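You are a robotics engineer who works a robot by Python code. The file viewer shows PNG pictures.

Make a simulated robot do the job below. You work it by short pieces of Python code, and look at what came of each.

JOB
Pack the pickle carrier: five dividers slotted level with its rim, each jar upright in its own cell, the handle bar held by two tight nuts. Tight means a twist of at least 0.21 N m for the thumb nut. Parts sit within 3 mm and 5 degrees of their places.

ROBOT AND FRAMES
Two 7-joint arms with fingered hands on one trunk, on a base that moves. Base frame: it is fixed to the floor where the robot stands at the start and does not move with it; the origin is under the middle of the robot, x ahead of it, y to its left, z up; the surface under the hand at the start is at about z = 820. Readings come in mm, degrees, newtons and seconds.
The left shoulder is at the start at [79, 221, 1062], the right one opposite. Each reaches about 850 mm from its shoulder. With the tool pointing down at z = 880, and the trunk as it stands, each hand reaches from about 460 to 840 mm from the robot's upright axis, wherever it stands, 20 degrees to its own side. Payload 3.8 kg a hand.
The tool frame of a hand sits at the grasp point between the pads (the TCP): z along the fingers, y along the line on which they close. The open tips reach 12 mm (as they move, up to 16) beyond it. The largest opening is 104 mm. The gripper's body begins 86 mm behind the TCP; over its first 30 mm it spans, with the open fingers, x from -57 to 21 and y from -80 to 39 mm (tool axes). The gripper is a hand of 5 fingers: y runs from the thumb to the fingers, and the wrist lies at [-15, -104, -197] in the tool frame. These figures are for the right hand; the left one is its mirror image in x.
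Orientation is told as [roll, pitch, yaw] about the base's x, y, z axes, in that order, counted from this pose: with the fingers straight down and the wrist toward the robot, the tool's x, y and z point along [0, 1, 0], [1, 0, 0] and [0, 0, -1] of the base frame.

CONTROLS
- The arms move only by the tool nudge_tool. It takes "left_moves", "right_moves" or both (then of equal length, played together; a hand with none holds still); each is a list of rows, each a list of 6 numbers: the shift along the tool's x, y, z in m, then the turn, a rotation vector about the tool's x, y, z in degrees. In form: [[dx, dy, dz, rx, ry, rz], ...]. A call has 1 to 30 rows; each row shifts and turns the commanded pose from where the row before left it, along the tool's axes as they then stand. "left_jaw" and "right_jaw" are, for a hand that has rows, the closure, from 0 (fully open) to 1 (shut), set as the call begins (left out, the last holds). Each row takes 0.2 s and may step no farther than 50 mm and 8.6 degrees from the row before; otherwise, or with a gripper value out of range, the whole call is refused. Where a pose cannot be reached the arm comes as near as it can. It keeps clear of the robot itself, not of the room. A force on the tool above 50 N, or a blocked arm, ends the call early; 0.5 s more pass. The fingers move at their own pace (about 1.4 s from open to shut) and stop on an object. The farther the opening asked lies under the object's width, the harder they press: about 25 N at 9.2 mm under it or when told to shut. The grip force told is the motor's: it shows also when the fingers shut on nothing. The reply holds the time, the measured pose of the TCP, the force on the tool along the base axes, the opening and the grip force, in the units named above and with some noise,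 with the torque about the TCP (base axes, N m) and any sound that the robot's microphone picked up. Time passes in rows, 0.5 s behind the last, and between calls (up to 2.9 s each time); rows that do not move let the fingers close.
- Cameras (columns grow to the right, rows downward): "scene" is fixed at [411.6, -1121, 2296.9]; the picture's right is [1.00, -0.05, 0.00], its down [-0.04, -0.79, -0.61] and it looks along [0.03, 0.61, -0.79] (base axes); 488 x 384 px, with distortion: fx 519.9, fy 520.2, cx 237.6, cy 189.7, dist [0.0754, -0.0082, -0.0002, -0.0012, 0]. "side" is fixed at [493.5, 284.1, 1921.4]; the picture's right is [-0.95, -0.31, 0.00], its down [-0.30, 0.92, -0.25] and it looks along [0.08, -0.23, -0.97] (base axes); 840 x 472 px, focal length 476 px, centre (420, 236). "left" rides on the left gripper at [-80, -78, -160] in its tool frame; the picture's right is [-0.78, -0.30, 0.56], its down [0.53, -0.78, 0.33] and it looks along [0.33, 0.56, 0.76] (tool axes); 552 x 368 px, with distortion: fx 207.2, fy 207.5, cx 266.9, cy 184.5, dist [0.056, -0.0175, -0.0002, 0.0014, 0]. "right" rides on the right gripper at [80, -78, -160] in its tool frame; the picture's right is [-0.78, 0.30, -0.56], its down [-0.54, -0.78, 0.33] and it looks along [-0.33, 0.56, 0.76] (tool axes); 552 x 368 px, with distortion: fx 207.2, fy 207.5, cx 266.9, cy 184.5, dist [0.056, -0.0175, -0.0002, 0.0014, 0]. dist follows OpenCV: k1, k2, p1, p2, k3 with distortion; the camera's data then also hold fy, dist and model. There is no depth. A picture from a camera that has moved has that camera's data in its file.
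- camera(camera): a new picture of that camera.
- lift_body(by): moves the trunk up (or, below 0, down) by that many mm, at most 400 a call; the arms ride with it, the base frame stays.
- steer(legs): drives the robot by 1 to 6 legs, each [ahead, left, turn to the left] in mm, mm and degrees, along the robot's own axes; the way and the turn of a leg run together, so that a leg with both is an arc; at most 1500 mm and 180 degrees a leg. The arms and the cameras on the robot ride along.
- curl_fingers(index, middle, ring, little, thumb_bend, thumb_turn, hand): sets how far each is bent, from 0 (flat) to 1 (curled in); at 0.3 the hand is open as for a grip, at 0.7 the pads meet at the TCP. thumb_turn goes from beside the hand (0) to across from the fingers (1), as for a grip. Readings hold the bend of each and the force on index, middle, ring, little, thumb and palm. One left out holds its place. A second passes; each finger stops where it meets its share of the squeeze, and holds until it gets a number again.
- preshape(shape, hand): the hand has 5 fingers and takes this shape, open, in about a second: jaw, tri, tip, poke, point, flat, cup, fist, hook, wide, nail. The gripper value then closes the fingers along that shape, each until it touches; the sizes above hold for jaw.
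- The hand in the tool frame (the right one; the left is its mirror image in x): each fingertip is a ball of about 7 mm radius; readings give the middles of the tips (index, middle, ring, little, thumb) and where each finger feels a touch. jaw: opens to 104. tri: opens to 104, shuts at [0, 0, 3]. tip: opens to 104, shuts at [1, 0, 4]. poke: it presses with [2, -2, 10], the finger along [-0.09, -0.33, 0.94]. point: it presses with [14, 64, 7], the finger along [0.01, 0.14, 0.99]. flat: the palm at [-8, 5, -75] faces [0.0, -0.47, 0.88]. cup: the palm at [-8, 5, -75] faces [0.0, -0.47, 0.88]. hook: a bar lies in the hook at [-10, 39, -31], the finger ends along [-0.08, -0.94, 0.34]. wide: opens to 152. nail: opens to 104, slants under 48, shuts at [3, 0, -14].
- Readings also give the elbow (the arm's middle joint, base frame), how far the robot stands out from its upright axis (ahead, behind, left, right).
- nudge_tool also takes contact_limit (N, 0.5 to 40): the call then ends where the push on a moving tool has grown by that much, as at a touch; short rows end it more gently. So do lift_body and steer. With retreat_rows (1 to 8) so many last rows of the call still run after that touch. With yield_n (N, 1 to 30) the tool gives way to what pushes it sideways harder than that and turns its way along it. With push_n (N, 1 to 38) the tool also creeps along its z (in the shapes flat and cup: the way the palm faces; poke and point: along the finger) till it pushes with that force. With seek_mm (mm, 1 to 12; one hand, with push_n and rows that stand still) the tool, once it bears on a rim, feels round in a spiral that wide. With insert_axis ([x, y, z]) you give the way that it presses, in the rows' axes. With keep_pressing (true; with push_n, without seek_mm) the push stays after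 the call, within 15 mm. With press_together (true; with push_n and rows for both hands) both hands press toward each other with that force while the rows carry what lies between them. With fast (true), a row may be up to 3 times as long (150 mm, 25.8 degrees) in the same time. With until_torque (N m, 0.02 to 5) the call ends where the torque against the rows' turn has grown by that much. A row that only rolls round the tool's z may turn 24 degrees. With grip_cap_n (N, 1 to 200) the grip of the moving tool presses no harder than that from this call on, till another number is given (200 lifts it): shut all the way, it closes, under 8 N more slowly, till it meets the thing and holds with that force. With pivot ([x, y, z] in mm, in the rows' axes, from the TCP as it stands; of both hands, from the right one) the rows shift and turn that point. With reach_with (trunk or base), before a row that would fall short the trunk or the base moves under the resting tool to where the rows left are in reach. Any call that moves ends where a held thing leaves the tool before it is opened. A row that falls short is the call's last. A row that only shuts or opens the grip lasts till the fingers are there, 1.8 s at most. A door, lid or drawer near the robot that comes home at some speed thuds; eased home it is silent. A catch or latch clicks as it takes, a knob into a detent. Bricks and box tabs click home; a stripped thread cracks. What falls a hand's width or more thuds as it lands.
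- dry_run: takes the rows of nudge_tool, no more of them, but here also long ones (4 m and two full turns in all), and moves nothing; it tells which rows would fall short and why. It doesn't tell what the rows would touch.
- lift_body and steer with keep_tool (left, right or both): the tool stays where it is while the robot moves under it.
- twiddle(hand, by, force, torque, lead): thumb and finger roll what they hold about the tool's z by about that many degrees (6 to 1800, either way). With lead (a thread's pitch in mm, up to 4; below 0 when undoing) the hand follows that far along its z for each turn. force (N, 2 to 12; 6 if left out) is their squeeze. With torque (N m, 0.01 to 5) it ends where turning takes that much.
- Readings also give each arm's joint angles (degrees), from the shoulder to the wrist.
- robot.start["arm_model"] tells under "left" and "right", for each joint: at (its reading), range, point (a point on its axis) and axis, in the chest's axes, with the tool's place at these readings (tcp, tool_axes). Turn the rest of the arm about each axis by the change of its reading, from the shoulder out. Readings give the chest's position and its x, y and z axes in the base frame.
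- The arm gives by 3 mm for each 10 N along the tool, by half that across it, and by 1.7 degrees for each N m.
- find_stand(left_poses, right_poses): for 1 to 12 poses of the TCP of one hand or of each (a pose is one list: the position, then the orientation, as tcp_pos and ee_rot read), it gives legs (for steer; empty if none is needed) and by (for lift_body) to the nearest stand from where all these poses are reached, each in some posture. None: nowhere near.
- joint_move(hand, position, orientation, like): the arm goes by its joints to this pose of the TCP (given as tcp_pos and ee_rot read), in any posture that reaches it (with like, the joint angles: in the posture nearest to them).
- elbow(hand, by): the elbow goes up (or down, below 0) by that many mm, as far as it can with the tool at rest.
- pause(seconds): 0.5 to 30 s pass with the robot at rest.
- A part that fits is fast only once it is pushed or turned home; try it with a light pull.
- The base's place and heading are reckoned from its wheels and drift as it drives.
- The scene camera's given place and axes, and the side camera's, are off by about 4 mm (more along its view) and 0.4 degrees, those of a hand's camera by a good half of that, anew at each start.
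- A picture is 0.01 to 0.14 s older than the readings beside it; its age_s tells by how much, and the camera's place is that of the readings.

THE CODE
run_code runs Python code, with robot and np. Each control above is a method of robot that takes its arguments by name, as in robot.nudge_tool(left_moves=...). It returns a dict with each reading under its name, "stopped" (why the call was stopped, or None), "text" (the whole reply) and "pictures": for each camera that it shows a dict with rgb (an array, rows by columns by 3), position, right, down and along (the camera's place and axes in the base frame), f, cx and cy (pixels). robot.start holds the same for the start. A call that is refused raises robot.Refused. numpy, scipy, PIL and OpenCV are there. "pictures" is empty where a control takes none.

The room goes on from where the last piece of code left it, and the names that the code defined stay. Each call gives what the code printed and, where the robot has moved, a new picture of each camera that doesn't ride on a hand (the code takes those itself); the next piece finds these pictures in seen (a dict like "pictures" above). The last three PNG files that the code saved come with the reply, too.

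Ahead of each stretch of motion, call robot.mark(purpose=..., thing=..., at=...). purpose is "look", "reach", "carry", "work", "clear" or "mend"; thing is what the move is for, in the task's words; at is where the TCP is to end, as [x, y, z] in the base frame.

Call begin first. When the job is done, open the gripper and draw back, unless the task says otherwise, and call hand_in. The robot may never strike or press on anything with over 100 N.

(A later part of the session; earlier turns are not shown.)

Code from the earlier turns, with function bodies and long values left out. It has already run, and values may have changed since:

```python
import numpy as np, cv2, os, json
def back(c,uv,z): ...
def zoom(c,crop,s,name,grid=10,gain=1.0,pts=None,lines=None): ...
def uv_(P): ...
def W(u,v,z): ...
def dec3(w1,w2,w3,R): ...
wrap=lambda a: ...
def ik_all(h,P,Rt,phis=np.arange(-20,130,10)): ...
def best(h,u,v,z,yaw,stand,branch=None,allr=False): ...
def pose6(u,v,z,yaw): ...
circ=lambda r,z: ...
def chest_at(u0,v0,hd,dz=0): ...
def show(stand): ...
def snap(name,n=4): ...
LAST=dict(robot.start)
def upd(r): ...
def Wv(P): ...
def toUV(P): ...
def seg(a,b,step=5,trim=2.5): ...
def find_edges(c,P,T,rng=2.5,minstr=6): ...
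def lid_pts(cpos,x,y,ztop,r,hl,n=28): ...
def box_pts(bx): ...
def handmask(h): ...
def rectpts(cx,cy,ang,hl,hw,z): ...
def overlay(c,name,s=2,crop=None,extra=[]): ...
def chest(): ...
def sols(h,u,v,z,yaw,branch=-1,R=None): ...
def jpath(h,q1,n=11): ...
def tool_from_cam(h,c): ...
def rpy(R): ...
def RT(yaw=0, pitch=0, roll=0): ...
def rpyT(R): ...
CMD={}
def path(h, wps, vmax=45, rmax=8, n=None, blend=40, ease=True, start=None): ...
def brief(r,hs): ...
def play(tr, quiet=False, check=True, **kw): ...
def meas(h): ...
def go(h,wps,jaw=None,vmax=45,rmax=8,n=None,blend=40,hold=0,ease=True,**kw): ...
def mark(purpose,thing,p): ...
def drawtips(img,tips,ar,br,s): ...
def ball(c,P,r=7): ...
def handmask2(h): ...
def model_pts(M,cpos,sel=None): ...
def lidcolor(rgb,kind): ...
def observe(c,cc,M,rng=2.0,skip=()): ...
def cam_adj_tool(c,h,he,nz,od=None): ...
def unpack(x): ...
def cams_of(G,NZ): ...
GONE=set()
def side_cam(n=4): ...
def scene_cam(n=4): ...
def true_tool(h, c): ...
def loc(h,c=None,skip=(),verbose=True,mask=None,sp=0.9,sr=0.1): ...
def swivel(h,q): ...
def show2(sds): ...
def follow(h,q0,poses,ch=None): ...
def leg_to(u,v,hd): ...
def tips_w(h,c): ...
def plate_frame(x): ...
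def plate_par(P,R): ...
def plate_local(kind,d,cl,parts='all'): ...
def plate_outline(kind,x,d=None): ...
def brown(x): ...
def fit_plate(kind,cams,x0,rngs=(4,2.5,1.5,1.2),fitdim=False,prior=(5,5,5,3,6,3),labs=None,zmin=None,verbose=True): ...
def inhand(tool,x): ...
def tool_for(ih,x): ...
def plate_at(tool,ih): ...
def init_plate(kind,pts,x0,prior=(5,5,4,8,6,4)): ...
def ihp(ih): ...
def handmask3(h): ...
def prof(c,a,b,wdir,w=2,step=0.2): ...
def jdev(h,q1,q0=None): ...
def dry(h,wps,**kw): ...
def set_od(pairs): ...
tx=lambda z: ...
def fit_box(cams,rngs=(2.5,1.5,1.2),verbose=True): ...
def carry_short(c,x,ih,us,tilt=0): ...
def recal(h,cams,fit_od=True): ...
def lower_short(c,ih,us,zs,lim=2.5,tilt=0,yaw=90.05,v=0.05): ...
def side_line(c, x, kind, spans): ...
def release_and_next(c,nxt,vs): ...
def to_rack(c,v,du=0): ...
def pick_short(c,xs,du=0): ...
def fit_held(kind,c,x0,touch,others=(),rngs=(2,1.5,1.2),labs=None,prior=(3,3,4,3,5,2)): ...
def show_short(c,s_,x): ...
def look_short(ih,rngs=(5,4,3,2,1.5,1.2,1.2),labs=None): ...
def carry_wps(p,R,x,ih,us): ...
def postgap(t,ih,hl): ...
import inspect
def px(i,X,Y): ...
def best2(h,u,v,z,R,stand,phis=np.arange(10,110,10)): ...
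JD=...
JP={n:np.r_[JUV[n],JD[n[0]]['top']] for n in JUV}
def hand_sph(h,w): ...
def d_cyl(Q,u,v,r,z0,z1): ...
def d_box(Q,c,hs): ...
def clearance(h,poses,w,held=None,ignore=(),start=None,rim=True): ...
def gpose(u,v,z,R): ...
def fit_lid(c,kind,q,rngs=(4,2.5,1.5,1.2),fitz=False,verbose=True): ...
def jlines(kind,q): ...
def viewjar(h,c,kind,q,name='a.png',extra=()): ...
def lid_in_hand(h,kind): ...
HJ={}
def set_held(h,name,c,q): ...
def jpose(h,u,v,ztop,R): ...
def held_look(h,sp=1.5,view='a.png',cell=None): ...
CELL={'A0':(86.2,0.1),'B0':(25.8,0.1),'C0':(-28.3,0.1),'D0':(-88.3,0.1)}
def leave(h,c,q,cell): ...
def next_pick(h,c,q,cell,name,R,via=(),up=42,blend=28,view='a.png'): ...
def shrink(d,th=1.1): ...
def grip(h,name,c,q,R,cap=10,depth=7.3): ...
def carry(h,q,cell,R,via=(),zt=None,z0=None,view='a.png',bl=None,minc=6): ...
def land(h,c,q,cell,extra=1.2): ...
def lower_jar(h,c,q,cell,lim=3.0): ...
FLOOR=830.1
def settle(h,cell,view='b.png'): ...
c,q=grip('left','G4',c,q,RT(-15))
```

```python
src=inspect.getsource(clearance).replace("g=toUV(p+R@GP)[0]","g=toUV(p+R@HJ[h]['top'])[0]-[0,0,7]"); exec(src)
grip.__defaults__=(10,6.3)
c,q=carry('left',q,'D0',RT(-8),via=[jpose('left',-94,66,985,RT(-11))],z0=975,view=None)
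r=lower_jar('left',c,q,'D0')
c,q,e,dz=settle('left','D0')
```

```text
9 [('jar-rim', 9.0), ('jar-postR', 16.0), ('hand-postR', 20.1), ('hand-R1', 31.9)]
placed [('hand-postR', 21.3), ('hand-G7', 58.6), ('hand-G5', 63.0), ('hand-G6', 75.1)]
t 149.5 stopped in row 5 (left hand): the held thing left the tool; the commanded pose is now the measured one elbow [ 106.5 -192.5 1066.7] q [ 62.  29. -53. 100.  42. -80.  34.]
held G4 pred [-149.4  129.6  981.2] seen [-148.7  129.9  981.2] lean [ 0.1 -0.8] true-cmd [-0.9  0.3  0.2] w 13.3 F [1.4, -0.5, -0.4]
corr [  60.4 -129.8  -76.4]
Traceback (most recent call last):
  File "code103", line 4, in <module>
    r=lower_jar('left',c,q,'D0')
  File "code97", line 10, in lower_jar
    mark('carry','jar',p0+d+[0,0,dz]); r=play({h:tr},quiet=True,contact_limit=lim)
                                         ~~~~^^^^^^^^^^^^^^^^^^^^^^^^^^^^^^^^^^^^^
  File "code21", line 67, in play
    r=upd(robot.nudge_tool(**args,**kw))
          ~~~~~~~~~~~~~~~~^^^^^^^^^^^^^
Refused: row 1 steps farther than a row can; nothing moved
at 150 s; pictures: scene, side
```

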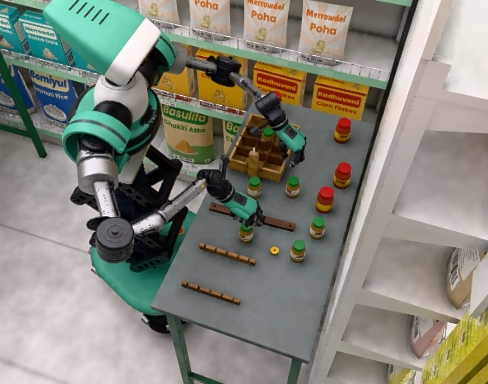

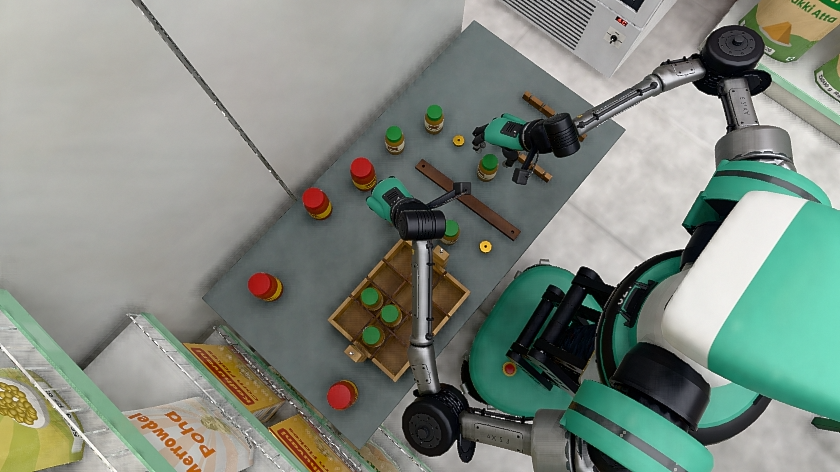

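```python
print(LAST['left_grip_width'],LAST['left_finger forces'],LAST['left_fingertips'],[ (k,v) for k,v in LAST.items() if 'sound' in k or 'hear' in k])
L40=loc('left',sp=1.5,sr=0.15); C40=scene_cam()
zoom(L40,(0,0,552,368),2.4,'a.png',gain=1.5,lines=jlines('G',JP['G4']))
zoom(C40,(250,140,340,230),9,'b.png',gain=1.4,lines=jlines('G',JP['G4']))
```

```text
13.3 [0.1, 0.0, 0.1, 0.0, 0.1, 0.0] [[-8.4, 14.6, 4.1], [9.5, 13.0, 4.2], [25.1, -7.6, -55.0], [36.2, -8.8, -61.1], [0.9, -13.2, 3.2]] []
left n 135 nz [-0.89 -1.89  0.1   0.08 -0.05  0.04] true tcp [-149.5  129.4  974.4] [  0.11  -0.55 -13.59] cmd [-149.5  129.4  974.4] [  0.11  -0.55 -13.59] true-cmd [ 0.  0. -0.]
at 150 s; pictures: a.png, b.png
```

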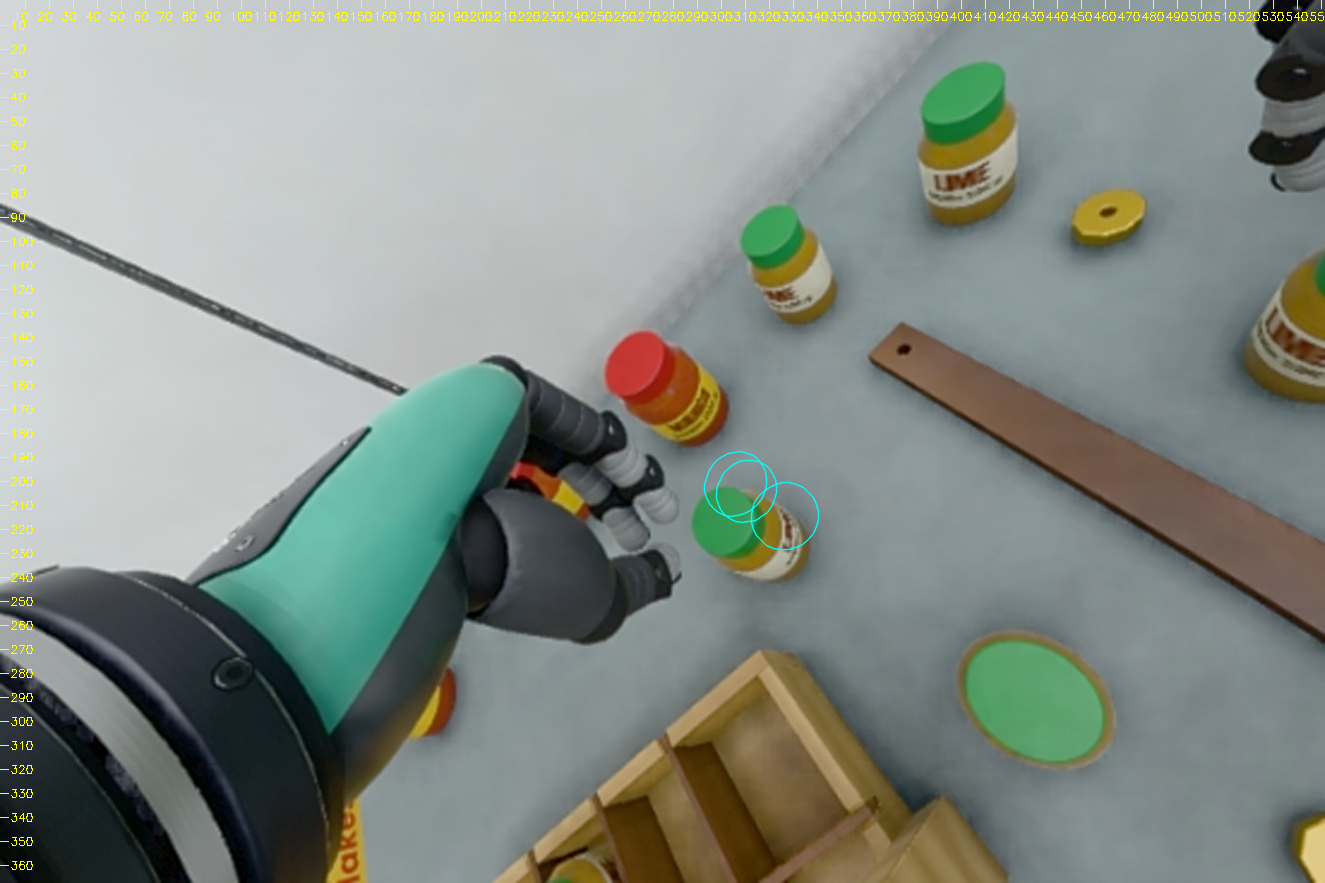

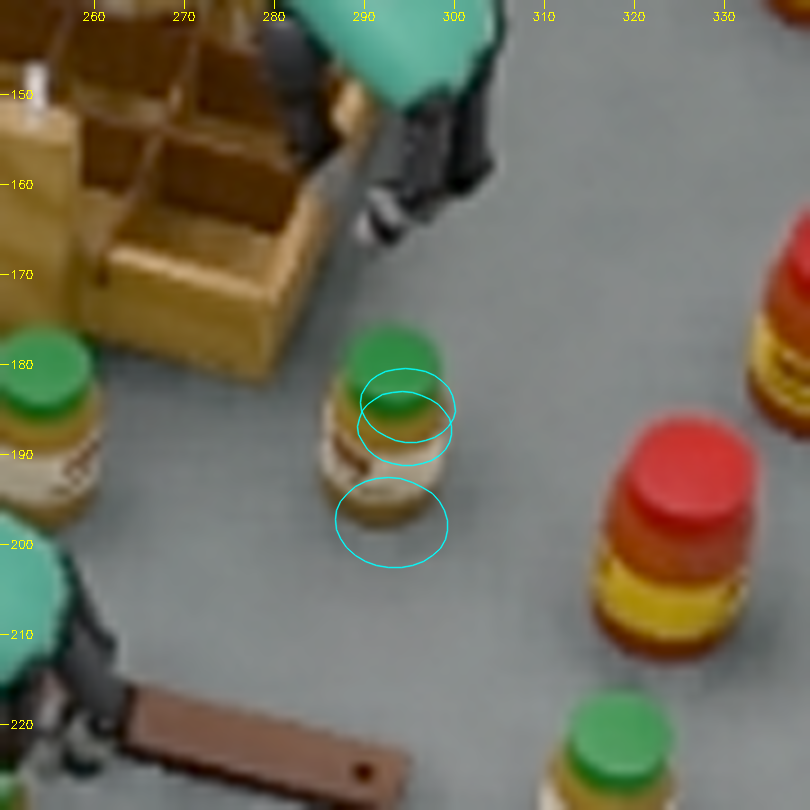

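```python
q0=toUV(back(L40,(305,216),888))[0]; print(q0)
qg=fit_lid(L40,'G',np.r_[q0[:2],894.7],rngs=(5,4,2.5,1.5,1.2)); qg=fit_lid(L40,'G',qg); JP['G4']=qg
zoom(L40,(260,170,360,260),8,'b.png',gain=1.5,lines=jlines('G',qg))
# guards: any unexpected stop raises
src=inspect.getsource(carry).replace("    return held_look","    if r['stopped']: raise RuntimeError(r['stopped'])\n    return held_look"); exec(src)
_lower_jar=lower_jar
def lower_jar(h,c,q,cell,lim=3.0):
    assert np.linalg.norm(q[:2]-CELL[cell])<8 and LAST[h+'_grip_width']>26
    return _lower_jar(h,c,q,cell,lim)
CMD['left']=list(L40['tool']); R=RT(-14)
t=path('left',[gpose(qg[0],qg[1],945,R),gpose(qg[0],qg[1],913,R)],vmax=25,blend=20); print(len(t),clearance('left',t,33))
mark('mend','jar',gpose(qg[0],qg[1],888,R)[0]); r=play({'left':t},left_jaw=0.5)
c=loc('left',sp=1.5,sr=0.15); q=fit_lid(c,'G',qg); viewjar('left',c,'G',q)
```

```text
[-162.08974697  152.55466847  888.        ]
lid [-158.6  153.5  894.7] off [3.5 0.9 0. ] n 67
lid [-158.6  153.5  894.7] off [0. 0. 0.] n 67
5 [('hand-G4', 16.8), ('hand-rim', 45.7), ('hand-R1', 51.2), ('hand-postR', 74.3)]
left t 151.3 tcp [-157.2  153.9  914.9] cmd [-158.6  153.5  916.3] rot [ -0.1   0.  -13.5] F [-0.1, 0.3, -0.3] M [-0.02, -0.02, 0.0] w 50.5 g 0.0 ff [0.0, 0.0, 0.0, 0.0, 0.1, 0.1] 
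   q [58.7, 25.6, -55.7, 90.7, 37.8, -72.4, 31.5] elbow [  89.1 -191.6 1048. ] stopped None
   extra {"left joints allow a turn about the tool's z of": [90.0, -110.0]}
left n 82 nz [ 0.16 -1.23 -0.3  -0.07  0.01  0.05] true tcp [-158.3  153.7  914.9] [ -0.08  -0.02 -13.54] cmd [-158.6  153.5  916.3] [  0.   0. -14.] true-cmd [ 0.3  0.2 -1.4]
lid [-158.6  153.4  894.7] off [-0.  -0.1  0. ] n 66
at 151 s; pictures: scene, side, b.png, a.png
```

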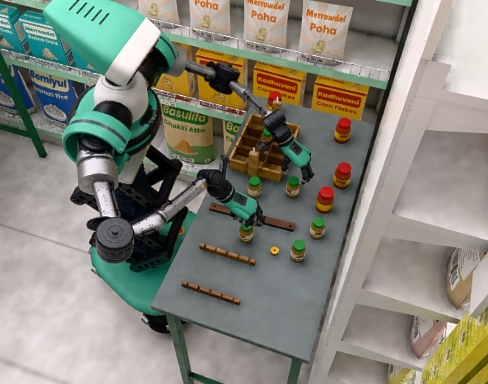

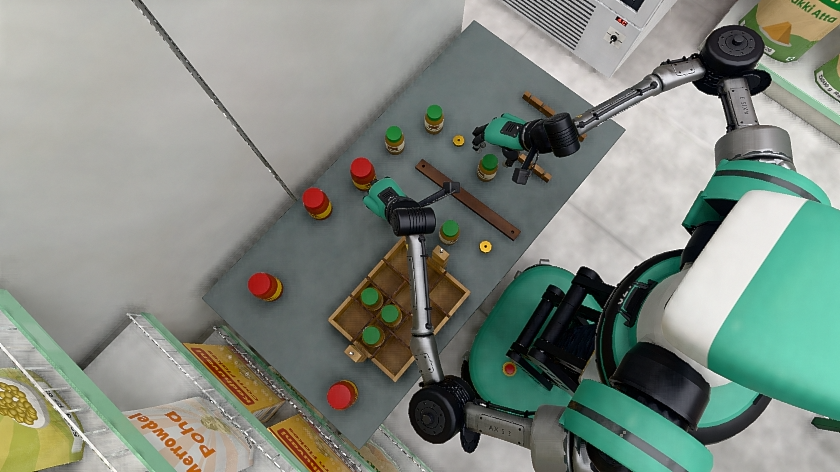

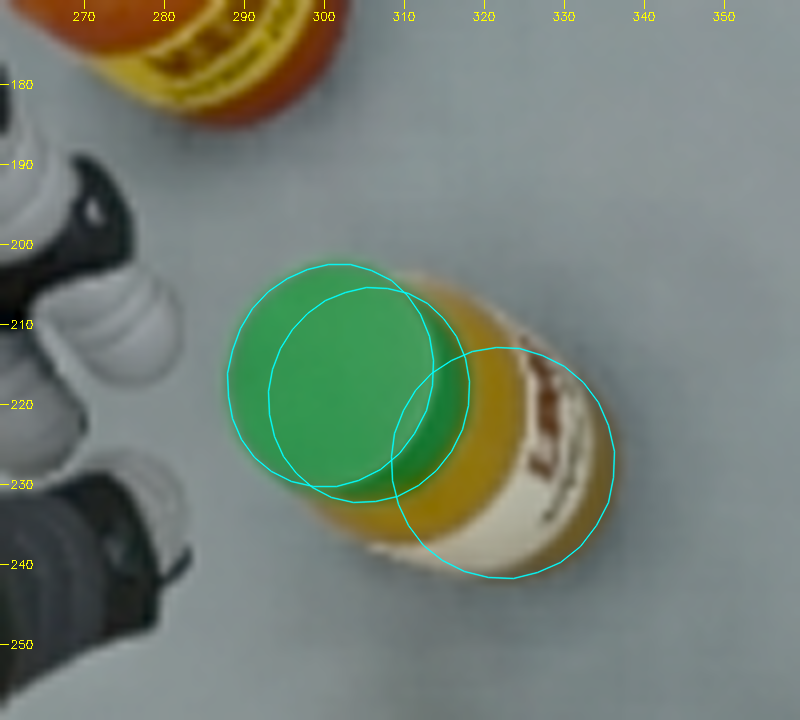

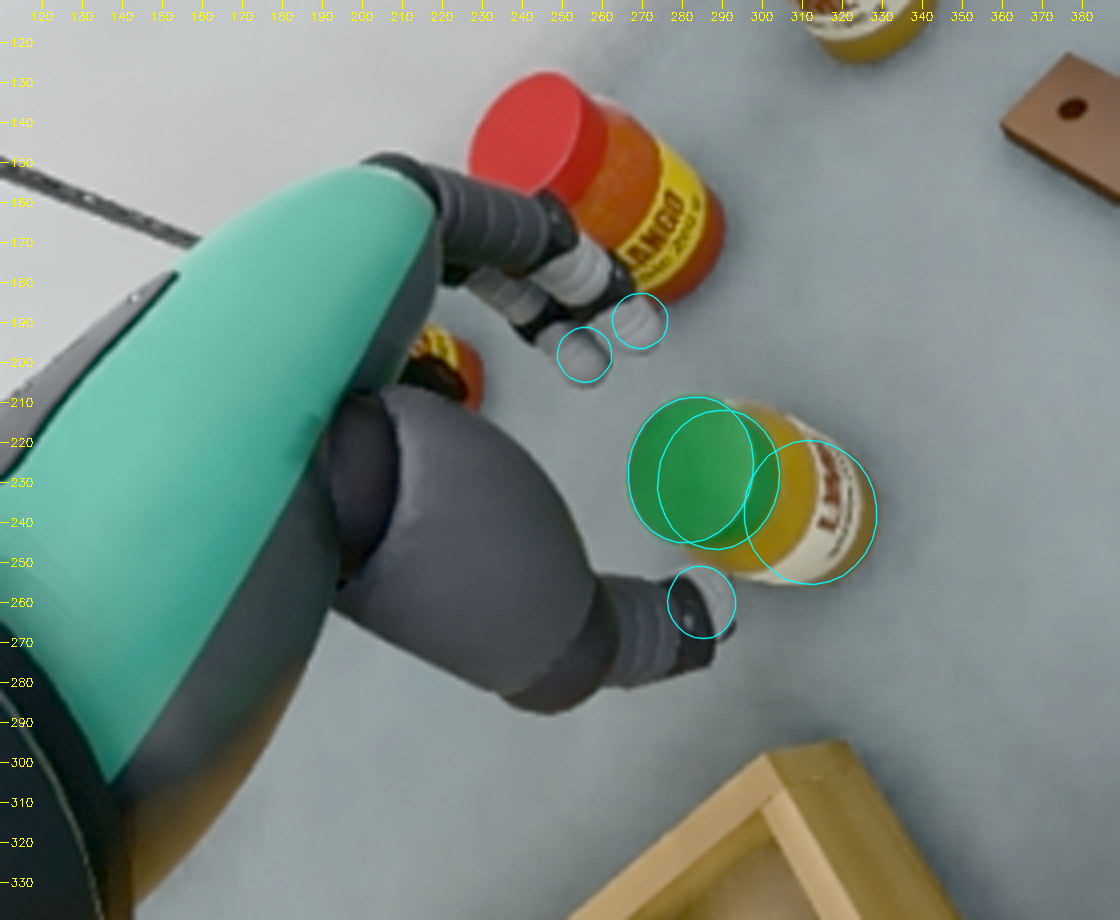

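```python
def grip(h,name,c,q,R=None,cap=14,depth=6.8,why='reach'):
    ez=c['tool'][0][2]-CMD[h][0][2]
    CMD[h]=list(c['tool']); p0,R0=CMD[h]; tg=gpose(q[0],q[1],q[2]-depth,R0); mark(why,'jar',tg[0])
    d=tg[0]-p0; dh=shrink(d); dz=np.array([0,0,d[2]+0.8*np.clip(ez,-2,2)])
    tr=[(p0+dh*a+dz*b,R0) for a,b in((.8,.22),(1,.62),(1,.92),(1,1))]
    r=play({h:tr},quiet=True,**{h+'_jaw':JD[name[0]]['op']}); F0=np.array(r[h+'_wrist_force'])
    if r['stopped'] or np.linalg.norm(F0)>3: raise RuntimeError(str(r['stopped'])+str(F0))
    r=play({h:[tr[-1]]*2},quiet=True,grip_cap_n=cap,**{h+'_jaw':1.0})
    print('grip',name,'w',r[h+'_grip_width'],'g',r[h+'_grip_force'],'ff',r[h+'_finger forces'],'F',r[h+'_wrist_force'],'touch',r.get(h+'_touch'),r['stopped'])
    GONE.add(name)
    c2=loc(h,sp=1.5,sr=0.15,verbose=False); q3=fit_lid(c2,name[0],q,rngs=(3,2,1.5,1.2)); set_held(h,name,c2,q3)
    tp=toUV(tips_w(h,c2))[[0,1,4]]-q3; print('lid top in tool',np.round(HJ[h]['top'],1),'tip r',np.round(np.hypot(tp[:,0],tp[:,1]),1),'tip z',np.round(tp[:,2],1))
    CMD[h]=list(c2['tool']); HJ[h]['c']=c2; HJ[h]['q']=q3
    ff=np.array(r[h+'_finger forces'])[[0,1,4]]; assert ff.min()>0.25*cap and abs(r[h+'_grip_width']-(2*JD[name[0]]['rl']-4.5))<3.5
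    return c2,q3
c,q=grip('left','G4',c,q,why='mend'); viewjar('left',c,'G',q)
```

```text
grip G4 w 29.1 g 9.6 ff [4.3, 2.6, 0.0, 0.0, 7.4, 0.0] F [-0.1, 1.0, 0.4] touch [[-6.9, 18.5, 3.7], [6.0, 16.5, 3.7], None, None, [-1.2, -18.1, 2.8]] None
lid [-159.1  154.7  894.7] off [-0.5  1.3  0. ] n 60
lid top in tool [ 0.3 -0.  -3.8] tip r [22.7 22.9 23.4] tip z [-7.8 -8.5 -6.4]
Traceback (most recent call last):
  File "code106", line 16, in <module>
    c,q=grip('left','G4',c,q,why='mend'); viewjar('left',c,'G',q)
        ~~~~^^^^^^^^^^^^^^^^^^^^^^^^^^^^
  File "code106", line 14, in grip
    ff=np.array(r[h+'_finger forces'])[[0,1,4]]; assert ff.min()>0.25*cap and abs(r[h+'_grip_width']-(2*JD[name[0]]['rl']-4.5))<3.5
                                                        ^^^^^^^^^^^^^^^^^^^^^^^^^^^^^^^^^^^^^^^^^^^^^^^^^^^^^^^^^^^^^^^^^^^^^^^^^^^
AssertionError
at 154 s; pictures: scene, side
```

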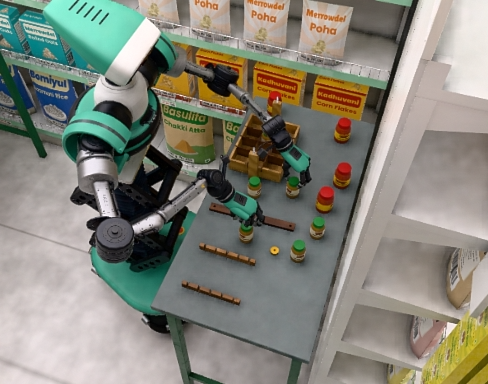

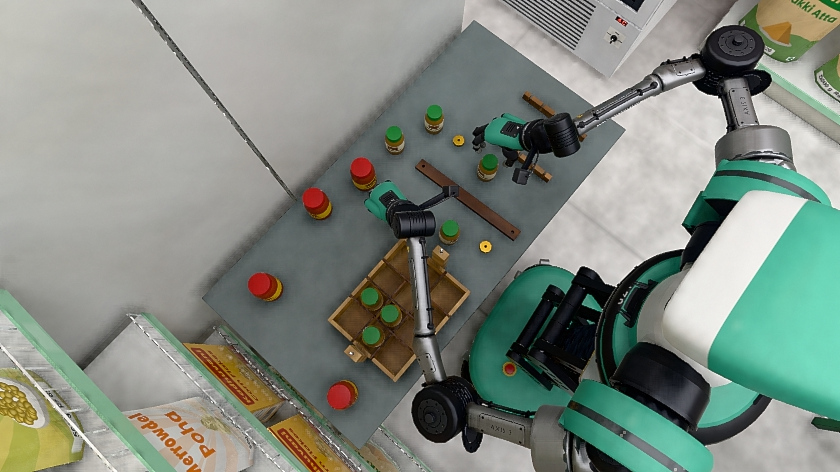

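```python
c=HJ['left']['c']; q=HJ['left']['q']
rr=robot.camera(camera='left'); print(rr['text'][:1500]); print(rr.keys())
zoom(c,(225,165,335,275),9,'a.png',gain=1.8,lines=jlines('G',q)[:2]+[ball(c,t) for t in tips_w('left',c)[[0,1,4]]])
print(LAST['left_fingertips'],LAST['left_bend'])
```

```text
taken
dict_keys(['stopped', 'text', 'taken', 'pictures'])
[[-7.9, 21.2, 4.1], [8.8, 21.3, 4.7], [26.1, -7.0, -57.9], [35.8, -6.9, -64.6], [-0.2, -23.4, 2.6]] [0.58, 0.59, 0.97, 0.98, 0.58, 1.0]
at 154 s; pictures: a.png
```

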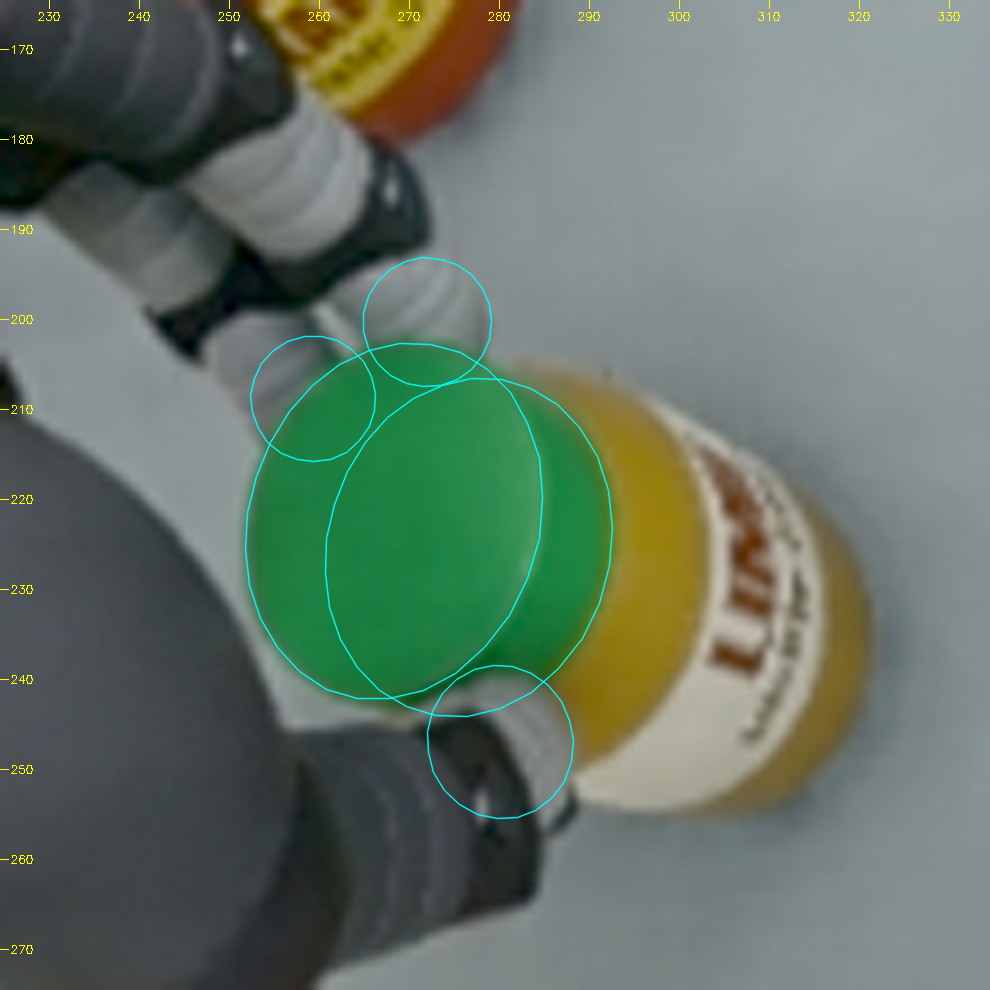

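```python
p,R=CMD['left']; mark('carry','jar',jpose('left',*CELL['D0'],904.8,RT(-8))[0])
r=play({'left':[(p+[0,0,z],R) for z in(3,8,12)]},grip_cap_n=14,left_jaw=1.0); print(r['left_fingertips'])
```

```text
left t 155.2 tcp [-158.1  154.7  902.8] cmd [-159.3  154.7  902.9] rot [ -0.1   0.  -13.5] F [1.3, -0.1, -0.4] M [0.01, 0.02, -0.02] w 28.7 g 14.2 ff [7.3, 5.0, 0.0, 0.0, 12.2, 0.1] 
   q [57.7, 25.2, -56.0, 89.6, 36.8, -70.9, 31.3] elbow [  86.5 -195.8 1046.2] stopped None
   extra {'left_touch': [[-7.3, 18.2, 3.3], [8.1, 15.9, 3.4], None, None, [-1.4, -18.1, 2.2]], "left joints allow a turn about the tool's z of": [90.0, -110.0]}
[[-7.9, 21.2, 4.1], [8.4, 20.0, 4.2], [25.2, -6.7, -64.9], [37.0, -4.5, -70.5], [-0.2, -23.4, 2.6]]
at 155 s; pictures: scene, side
```

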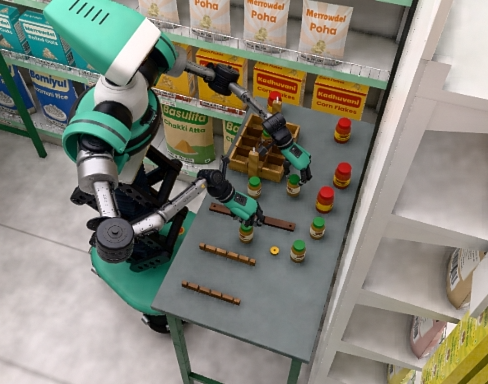

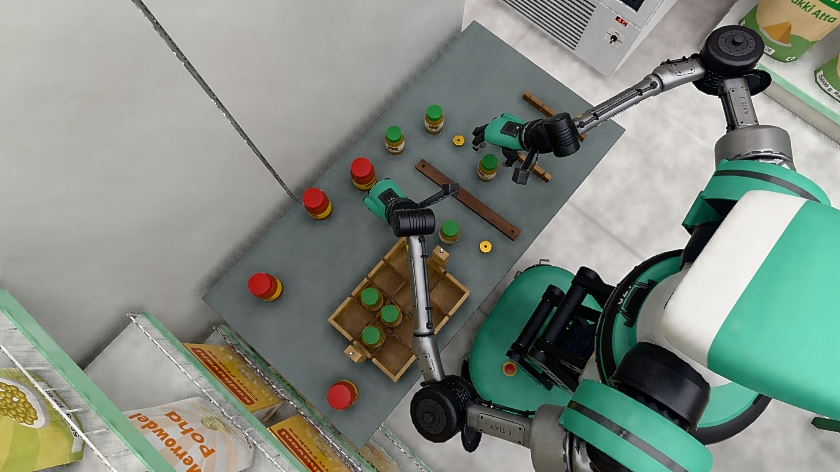

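```python
def carry(h,q,cell,R,via=(),zt=None,z0=None,view='a.png',bl=None,minc=6,vmax=36):
    n=HJ[h]['name']; H=JD[n[0]]['h']; cu,cv_=CELL[cell]; zh=871.4+9+H; zt=zt or zh+30
    wp=[jpose(h,q[0],q[1],z0 or zt,CMD[h][1])]+list(via)+[jpose(h,cu,cv_,zt,R),jpose(h,cu,cv_,zh,R)]
    st=(CMD[h][0]+[0,0,7],CMD[h][1])
    t=[st]+path(h,wp,vmax=vmax,blend=bl or [45]+[40]*len(via)+[22],start=st); cl=clearance(h,t,JD[n[0]]['rl']+5,held=n); print(len(t),cl); assert cl[0][1]>minc
    cl=clearance(h,[jpose(h,cu,cv_,FLOOR+H,R)],104*(1-JD[n[0]]['rel'])/2+7,start=t[-1],rim=False,ignore=[n]); print('placed',cl); assert cl[0][1]>2
    mark('carry','jar',jpose(h,cu,cv_,FLOOR+H,R)[0]); r=play({h:t},quiet=True); print('t',r['t'],r['stopped'],'elbow',uv_(r[h+'_elbow']),'q',np.round(r[h+'_joint angles']),'ff',r[h+'_finger forces'])
    if r['stopped']: raise RuntimeError(r['text'])
    return held_look(h,view=view)
c,q=held_look('left',view=None)
c,q=carry('left',q,'D0',RT(-8),via=[jpose('left',-92,66,985,RT(-11))],z0=980)
r=lower_jar('left',c,q,'D0')
c,q,e,dz=settle('left','D0')
```

```text
held G4 pred [-158.9  155.4  906.7] seen [-158.8  155.4  906.7] lean [-0.  0.] true-cmd [ 0.2  0.7 -0. ] w 28.7 F [1.3, -0.1, -0.4]
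10 [('jar-rim', 9.0), ('jar-postR', 16.3), ('hand-postR', 20.0), ('hand-rim', 43.9)]
placed [('hand-postR', 21.3), ('hand-G7', 60.4), ('hand-G5', 64.8), ('hand-G6', 75.6)]
t 157.6 None elbow [ 194.5 -294.  1057.4] q [ 45.  52. -46. 132.  40. -84.  47.] ff [7.8, 6.1, 0.0, 0.0, 13.1, 0.1]
held G4 pred [-89.3  -2.  954.8] seen [-89.4  -2.1 954.8] lean [-0.6  0.1] true-cmd [-1.  -2.1 -0.3] w 28.5 F [0.1, -0.7, -0.2]
corr [  1.1   2.2 -50. ]
t 160.7 F [-0.1, -1.0, 1.1] stopped None elbow [ 192.2 -313.5 1045. ]
held G4 pred [-88.5  -0.1 905. ] seen [-88.7  -0.3 905. ] lean [-0.6  0.1] true-cmd [0.8 0.8 2.4] w 28.0 F [-0.1, -1.0, 1.1]
cell D0 err [-0.4 -0.4] dz 0.2
at 161 s; pictures: scene, side, a.png, b.png
```

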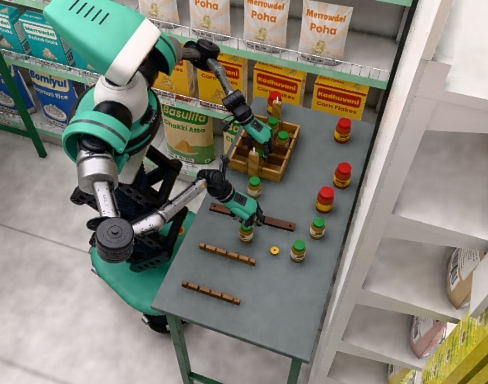

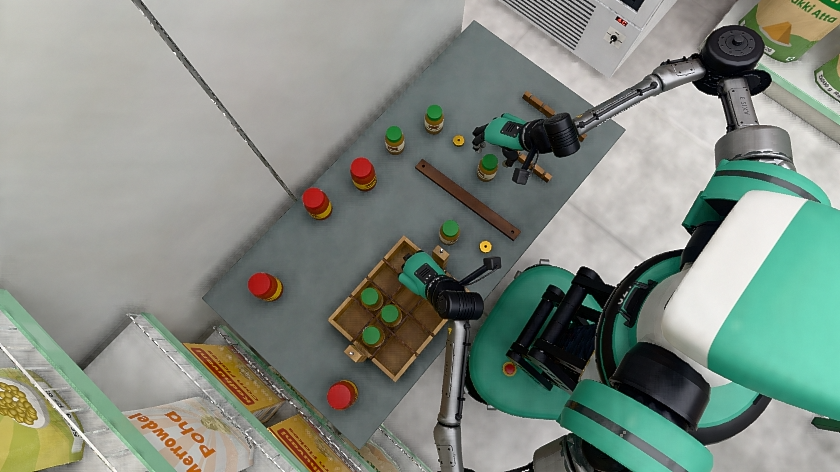

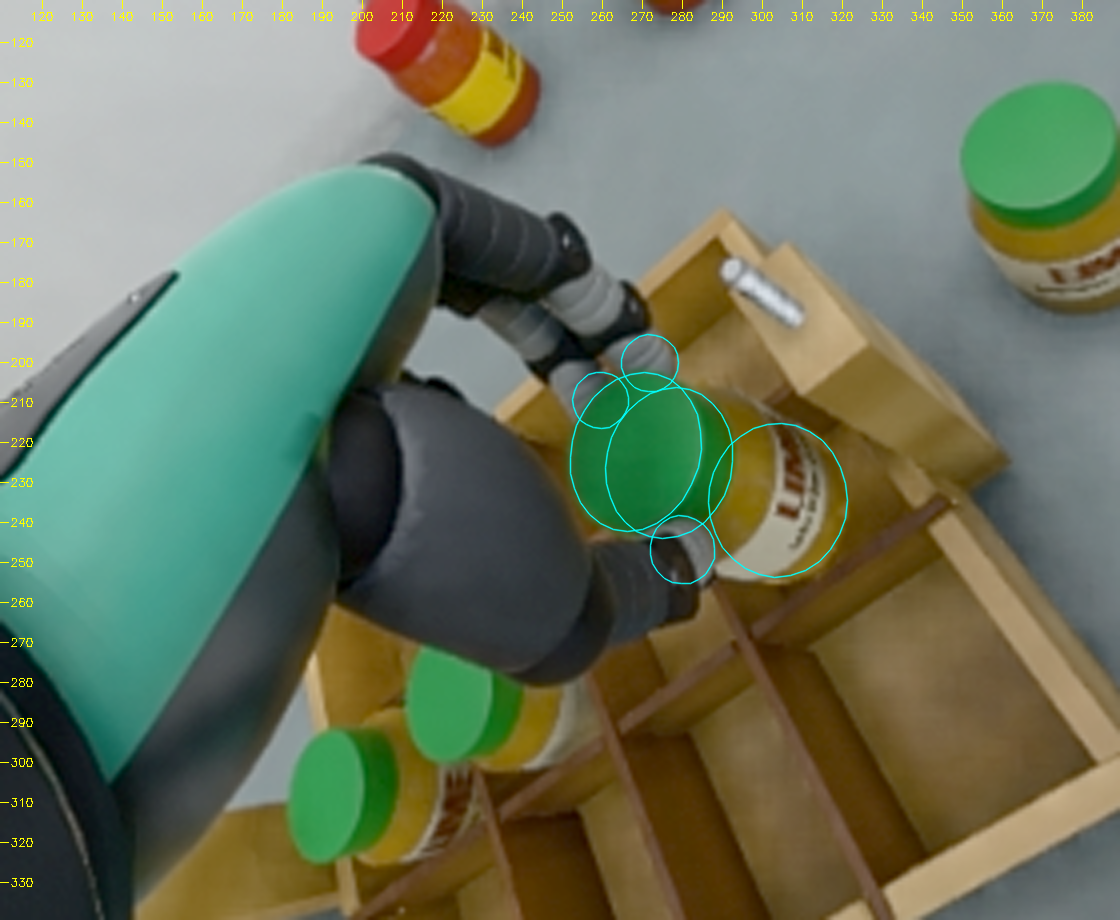

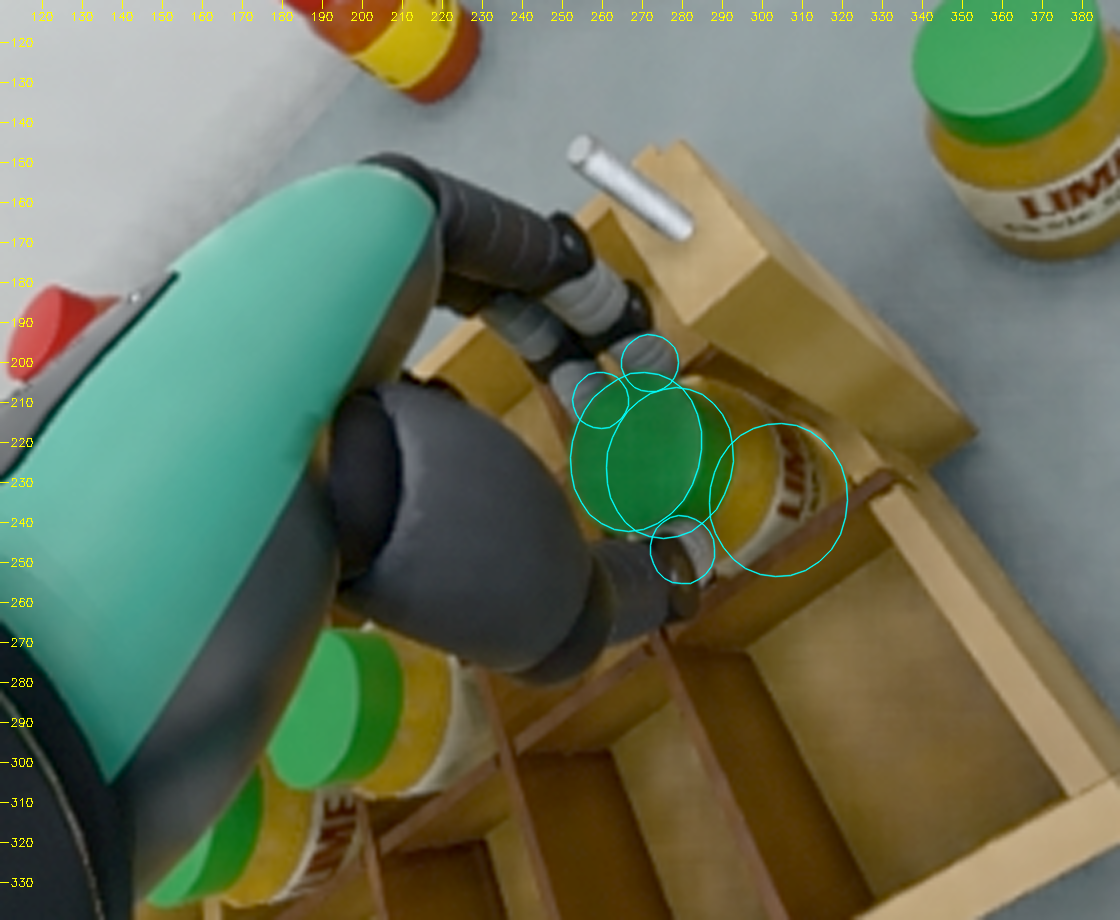

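```python
tt=path('left',[(W(-88,0,945),RT(-8)),gpose(*JP['R2'][:2],956,RT(-3)),gpose(*JP['R2'][:2],899,RT(-3))])
for q_,e_,el in follow('left',LAST['left_joint angles'],tt)[::2]: print(np.round(q_),el)
print(dry('left',[(W(-88,0,945),RT(-8)),gpose(*JP['R2'][:2],956,RT(-3)),gpose(*JP['R2'][:2],899,RT(-3))]))
c,q=next_pick('left',c,q,'D0','R2',RT(-3))
```

```text
[ 41.  52. -48. 129.  36. -79.  47.] [ 190.4 -302.5 1048.8]
[ 51.  43. -48. 113.  40. -80.  39.] [ 163.1 -254.2 1052.2]
[ 60.  32. -49.  91.  41. -76.  30.] [ 122.6 -204.9 1063.4]
[ 71.  19. -50.  61.  42. -68.  20.] [  64.4 -154.4 1097. ]
[ 79.   5. -50.  26.  44. -53.   7.] [  -6.1 -126.1 1131.5]
(10, 'every row is in reach')
10 [('hand-G4', 11.2), ('hand-R2', 11.9), ('hand-wall', 15.4), ('hand-postR', 21.3)] first [-88.6   0.4 922.5]
open 44.7 [0.0, 0.1, 0.0, 0.1, 0.0, 0.0] [-1.0, 0.0, -0.2]
t 164.8 None elbow [  -8.3 -123.5 1137.4] q [ 79.   4. -48.  26.  43. -55.   6.]
left n 15 nz [-0.17 -0.24 -0.81 -0.    0.01 -0.  ] true tcp [-55.2 308.3 924.6] [-0.37  0.12 -3.11] cmd [-53.5 305.3 927.4] [ 0.  0. -3.] true-cmd [-1.7  3.  -2.8]
lid [-53.7 305.3 906.1] off [-0.3  0.   0. ] n 37
at 165 s; pictures: scene, side, a.png
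```

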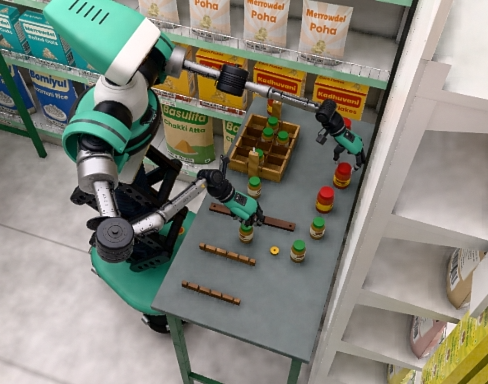

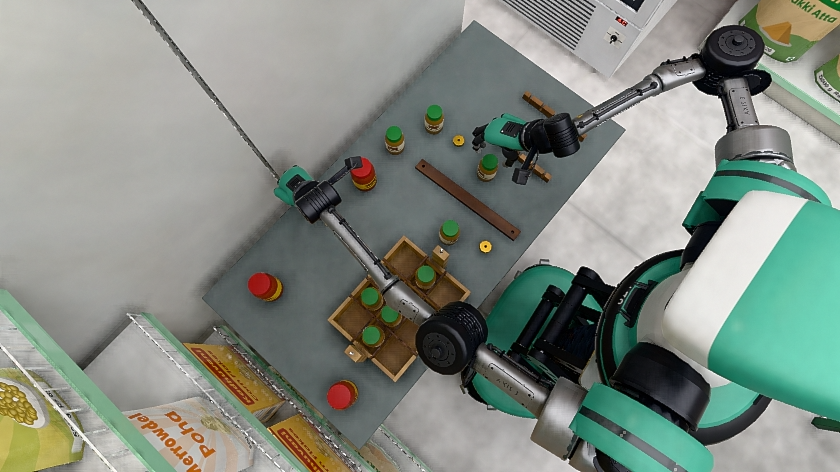

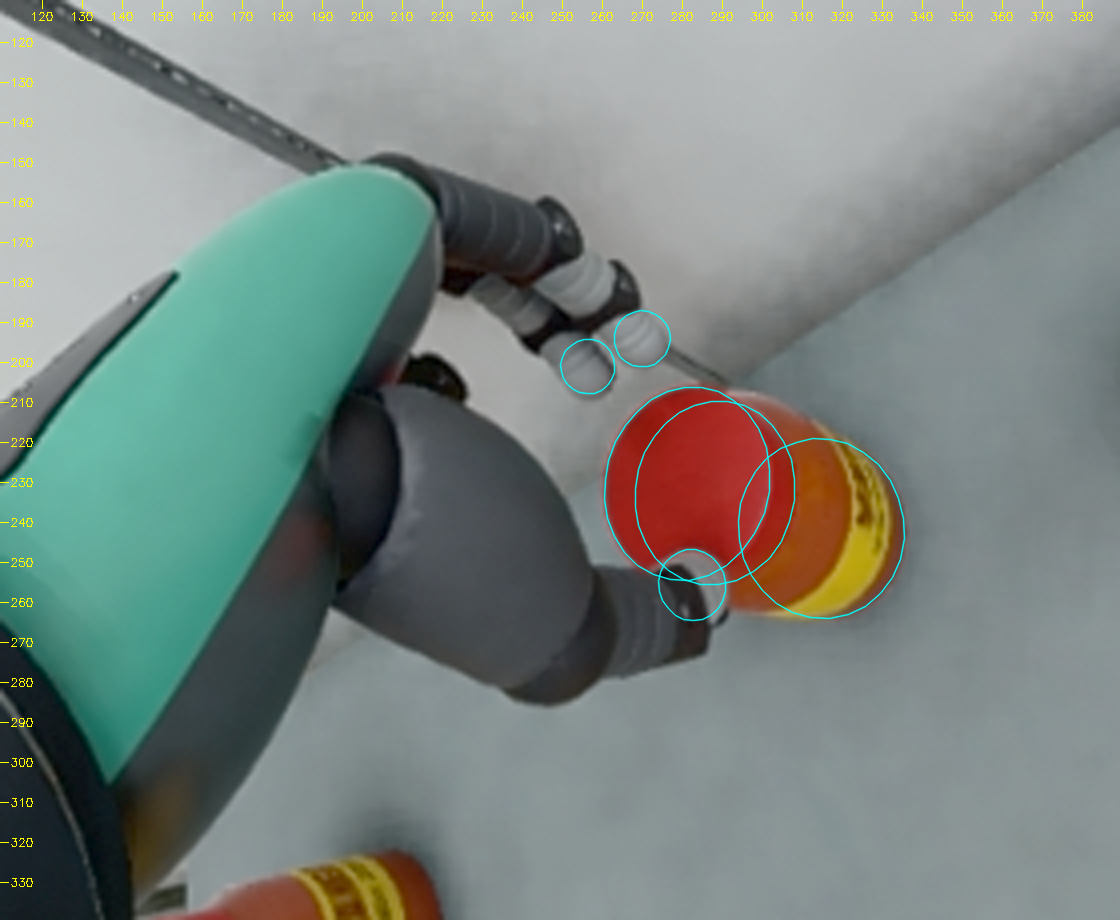

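```python
def grip(h,name,c,q,R=None,cap=14,depth=6.8,why='reach',op=None):
    ez=c['tool'][0][2]-CMD[h][0][2]
    CMD[h]=list(c['tool']); p0,R0=CMD[h]; tg=gpose(q[0],q[1],q[2]-depth,R0); mark(why,'jar',tg[0])
    d=tg[0]-p0; dh=shrink(d); dz=np.array([0,0,d[2]+0.7*np.clip(ez,-2,2)])
    prof=((.8,.22),(1,.62),(1,.92),(1,1)) if LAST[h+'_grip_width']>2*JD[name[0]]['rl']+6 else ((.7,.06),(1,.22),(1,.6),(1,.92),(1,1))
    tr=[(p0+dh*a+dz*b,R0) for a,b in prof]
    r=play({h:tr},quiet=True,**{h+'_jaw':op or JD[name[0]]['op']}); F0=np.array(r[h+'_wrist_force'])
    if r['stopped'] or np.linalg.norm(F0)>3: raise RuntimeError(str(r['stopped'])+str(F0))
    r=play({h:[tr[-1]]*3},quiet=True,grip_cap_n=cap,**{h+'_jaw':1.0})
    print('grip',name,'w',r[h+'_grip_width'],'g',r[h+'_grip_force'],'ff',r[h+'_finger forces'],'F',r[h+'_wrist_force'],r.get(h+'_mean force'),'touch',r.get(h+'_touch'),r['stopped'])
    GONE.add(name)
    c2=loc(h,sp=1.5,sr=0.15,verbose=False); q3=fit_lid(c2,name[0],q,rngs=(3,2,1.5,1.2)); set_held(h,name,c2,q3)
    tp=toUV(tips_w(h,c2))[[0,1,4]]-q3; print('lid top in tool',np.round(HJ[h]['top'],1),'tip r',np.round(np.hypot(tp[:,0],tp[:,1]),1),'tip z',np.round(tp[:,2],1))
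    CMD[h]=list(c2['tool']); HJ[h]['c']=c2; HJ[h]['q']=q3
    ff=np.array(r[h+'_finger forces'])[[0,1,4]]; assert ff.min()>2.5 and abs(r[h+'_grip_width']-(2*JD[name[0]]['rl']-5.5))<3.5
    return c2,q3
c,q=grip('left','R2',c,q,cap=16,depth=7.5,op=0.42); viewjar('left',c,'R',q)
```

```text
grip R2 w 38.3 g 16.4 ff [8.6, 7.1, 0.0, 0.1, 15.8, 0.0] F [1.0, -0.3, -0.5] [0.17, 0.05, 0.16] touch [[-9.1, 22.9, 4.0], [6.2, 22.7, 8.1], None, None, [-0.3, -23.3, 3.0]] None
lid [-52.9 305.4 906.1] off [0.8 0.1 0. ] n 37
lid top in tool [-1.9  0.3 -4.9] tip r [28.2 28.4 28.3] tip z [-9.3 -8.3 -8.6]
at 169 s; pictures: scene, side, a.png
```

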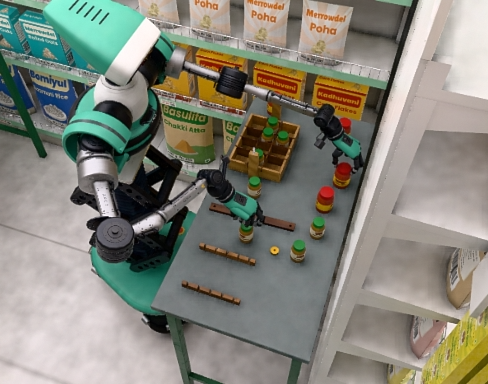

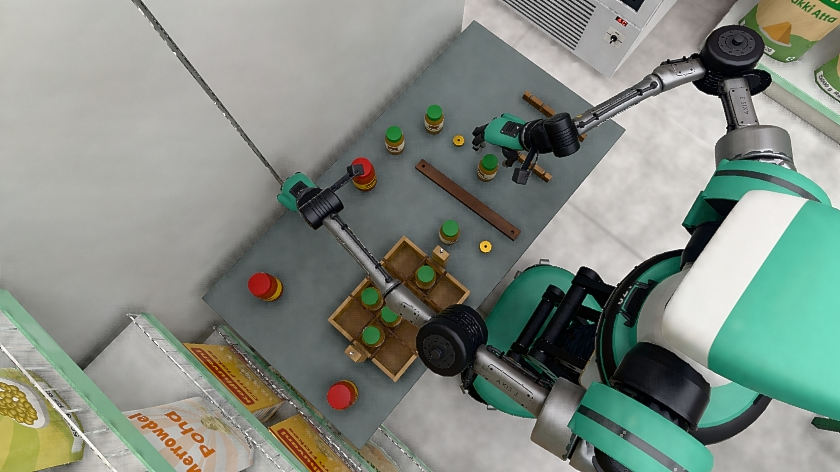

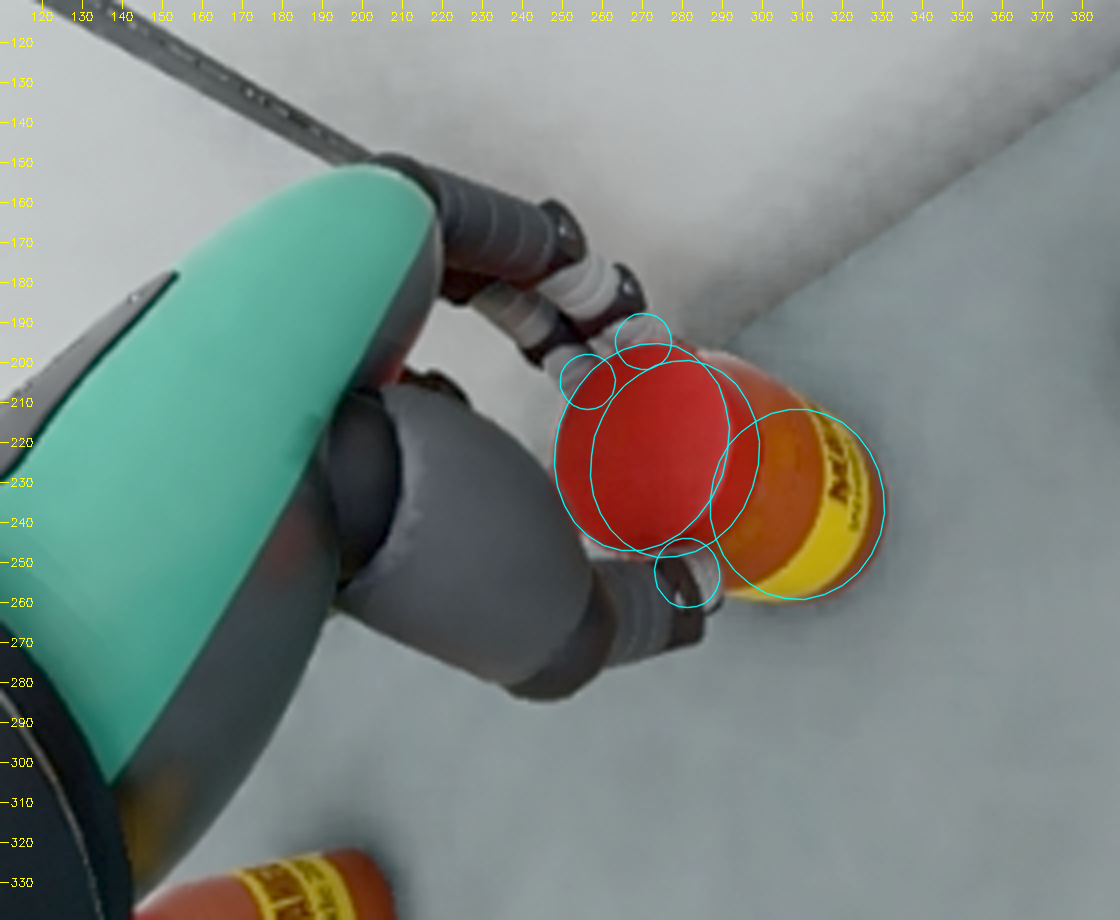

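```python
c,q=carry('left',q,'D+',RT(-15),z0=950,via=[jpose('left',-79,135,992,RT(-11))],zt=992,bl=[30,40,22])
```

```text
11 [('jar-rim', 9.0), ('jar-G4', 10.6), ('hand-wall', 15.8), ('jar-postR', 31.5)]
placed [('hand-G4', 4.3), ('hand-postR', 39.6), ('hand-G5', 67.1), ('hand-G7', 78.8)]
t 171.5 None elbow [ 170.9 -263.8 1055.6] q [ 50.  46. -46. 118.  46. -79.  33.] ff [9.5, 7.3, 0.0, 0.0, 15.5, 0.0]
held R2 pred [-90.2  59.  966.1] seen [-91.4  58.7 966.1] lean [-0.1 -0.1] true-cmd [-1.9 -1.3 -0.4] w 37.8 F [0.9, 0.0, -2.3]
at 172 s; pictures: scene, side, a.png
```

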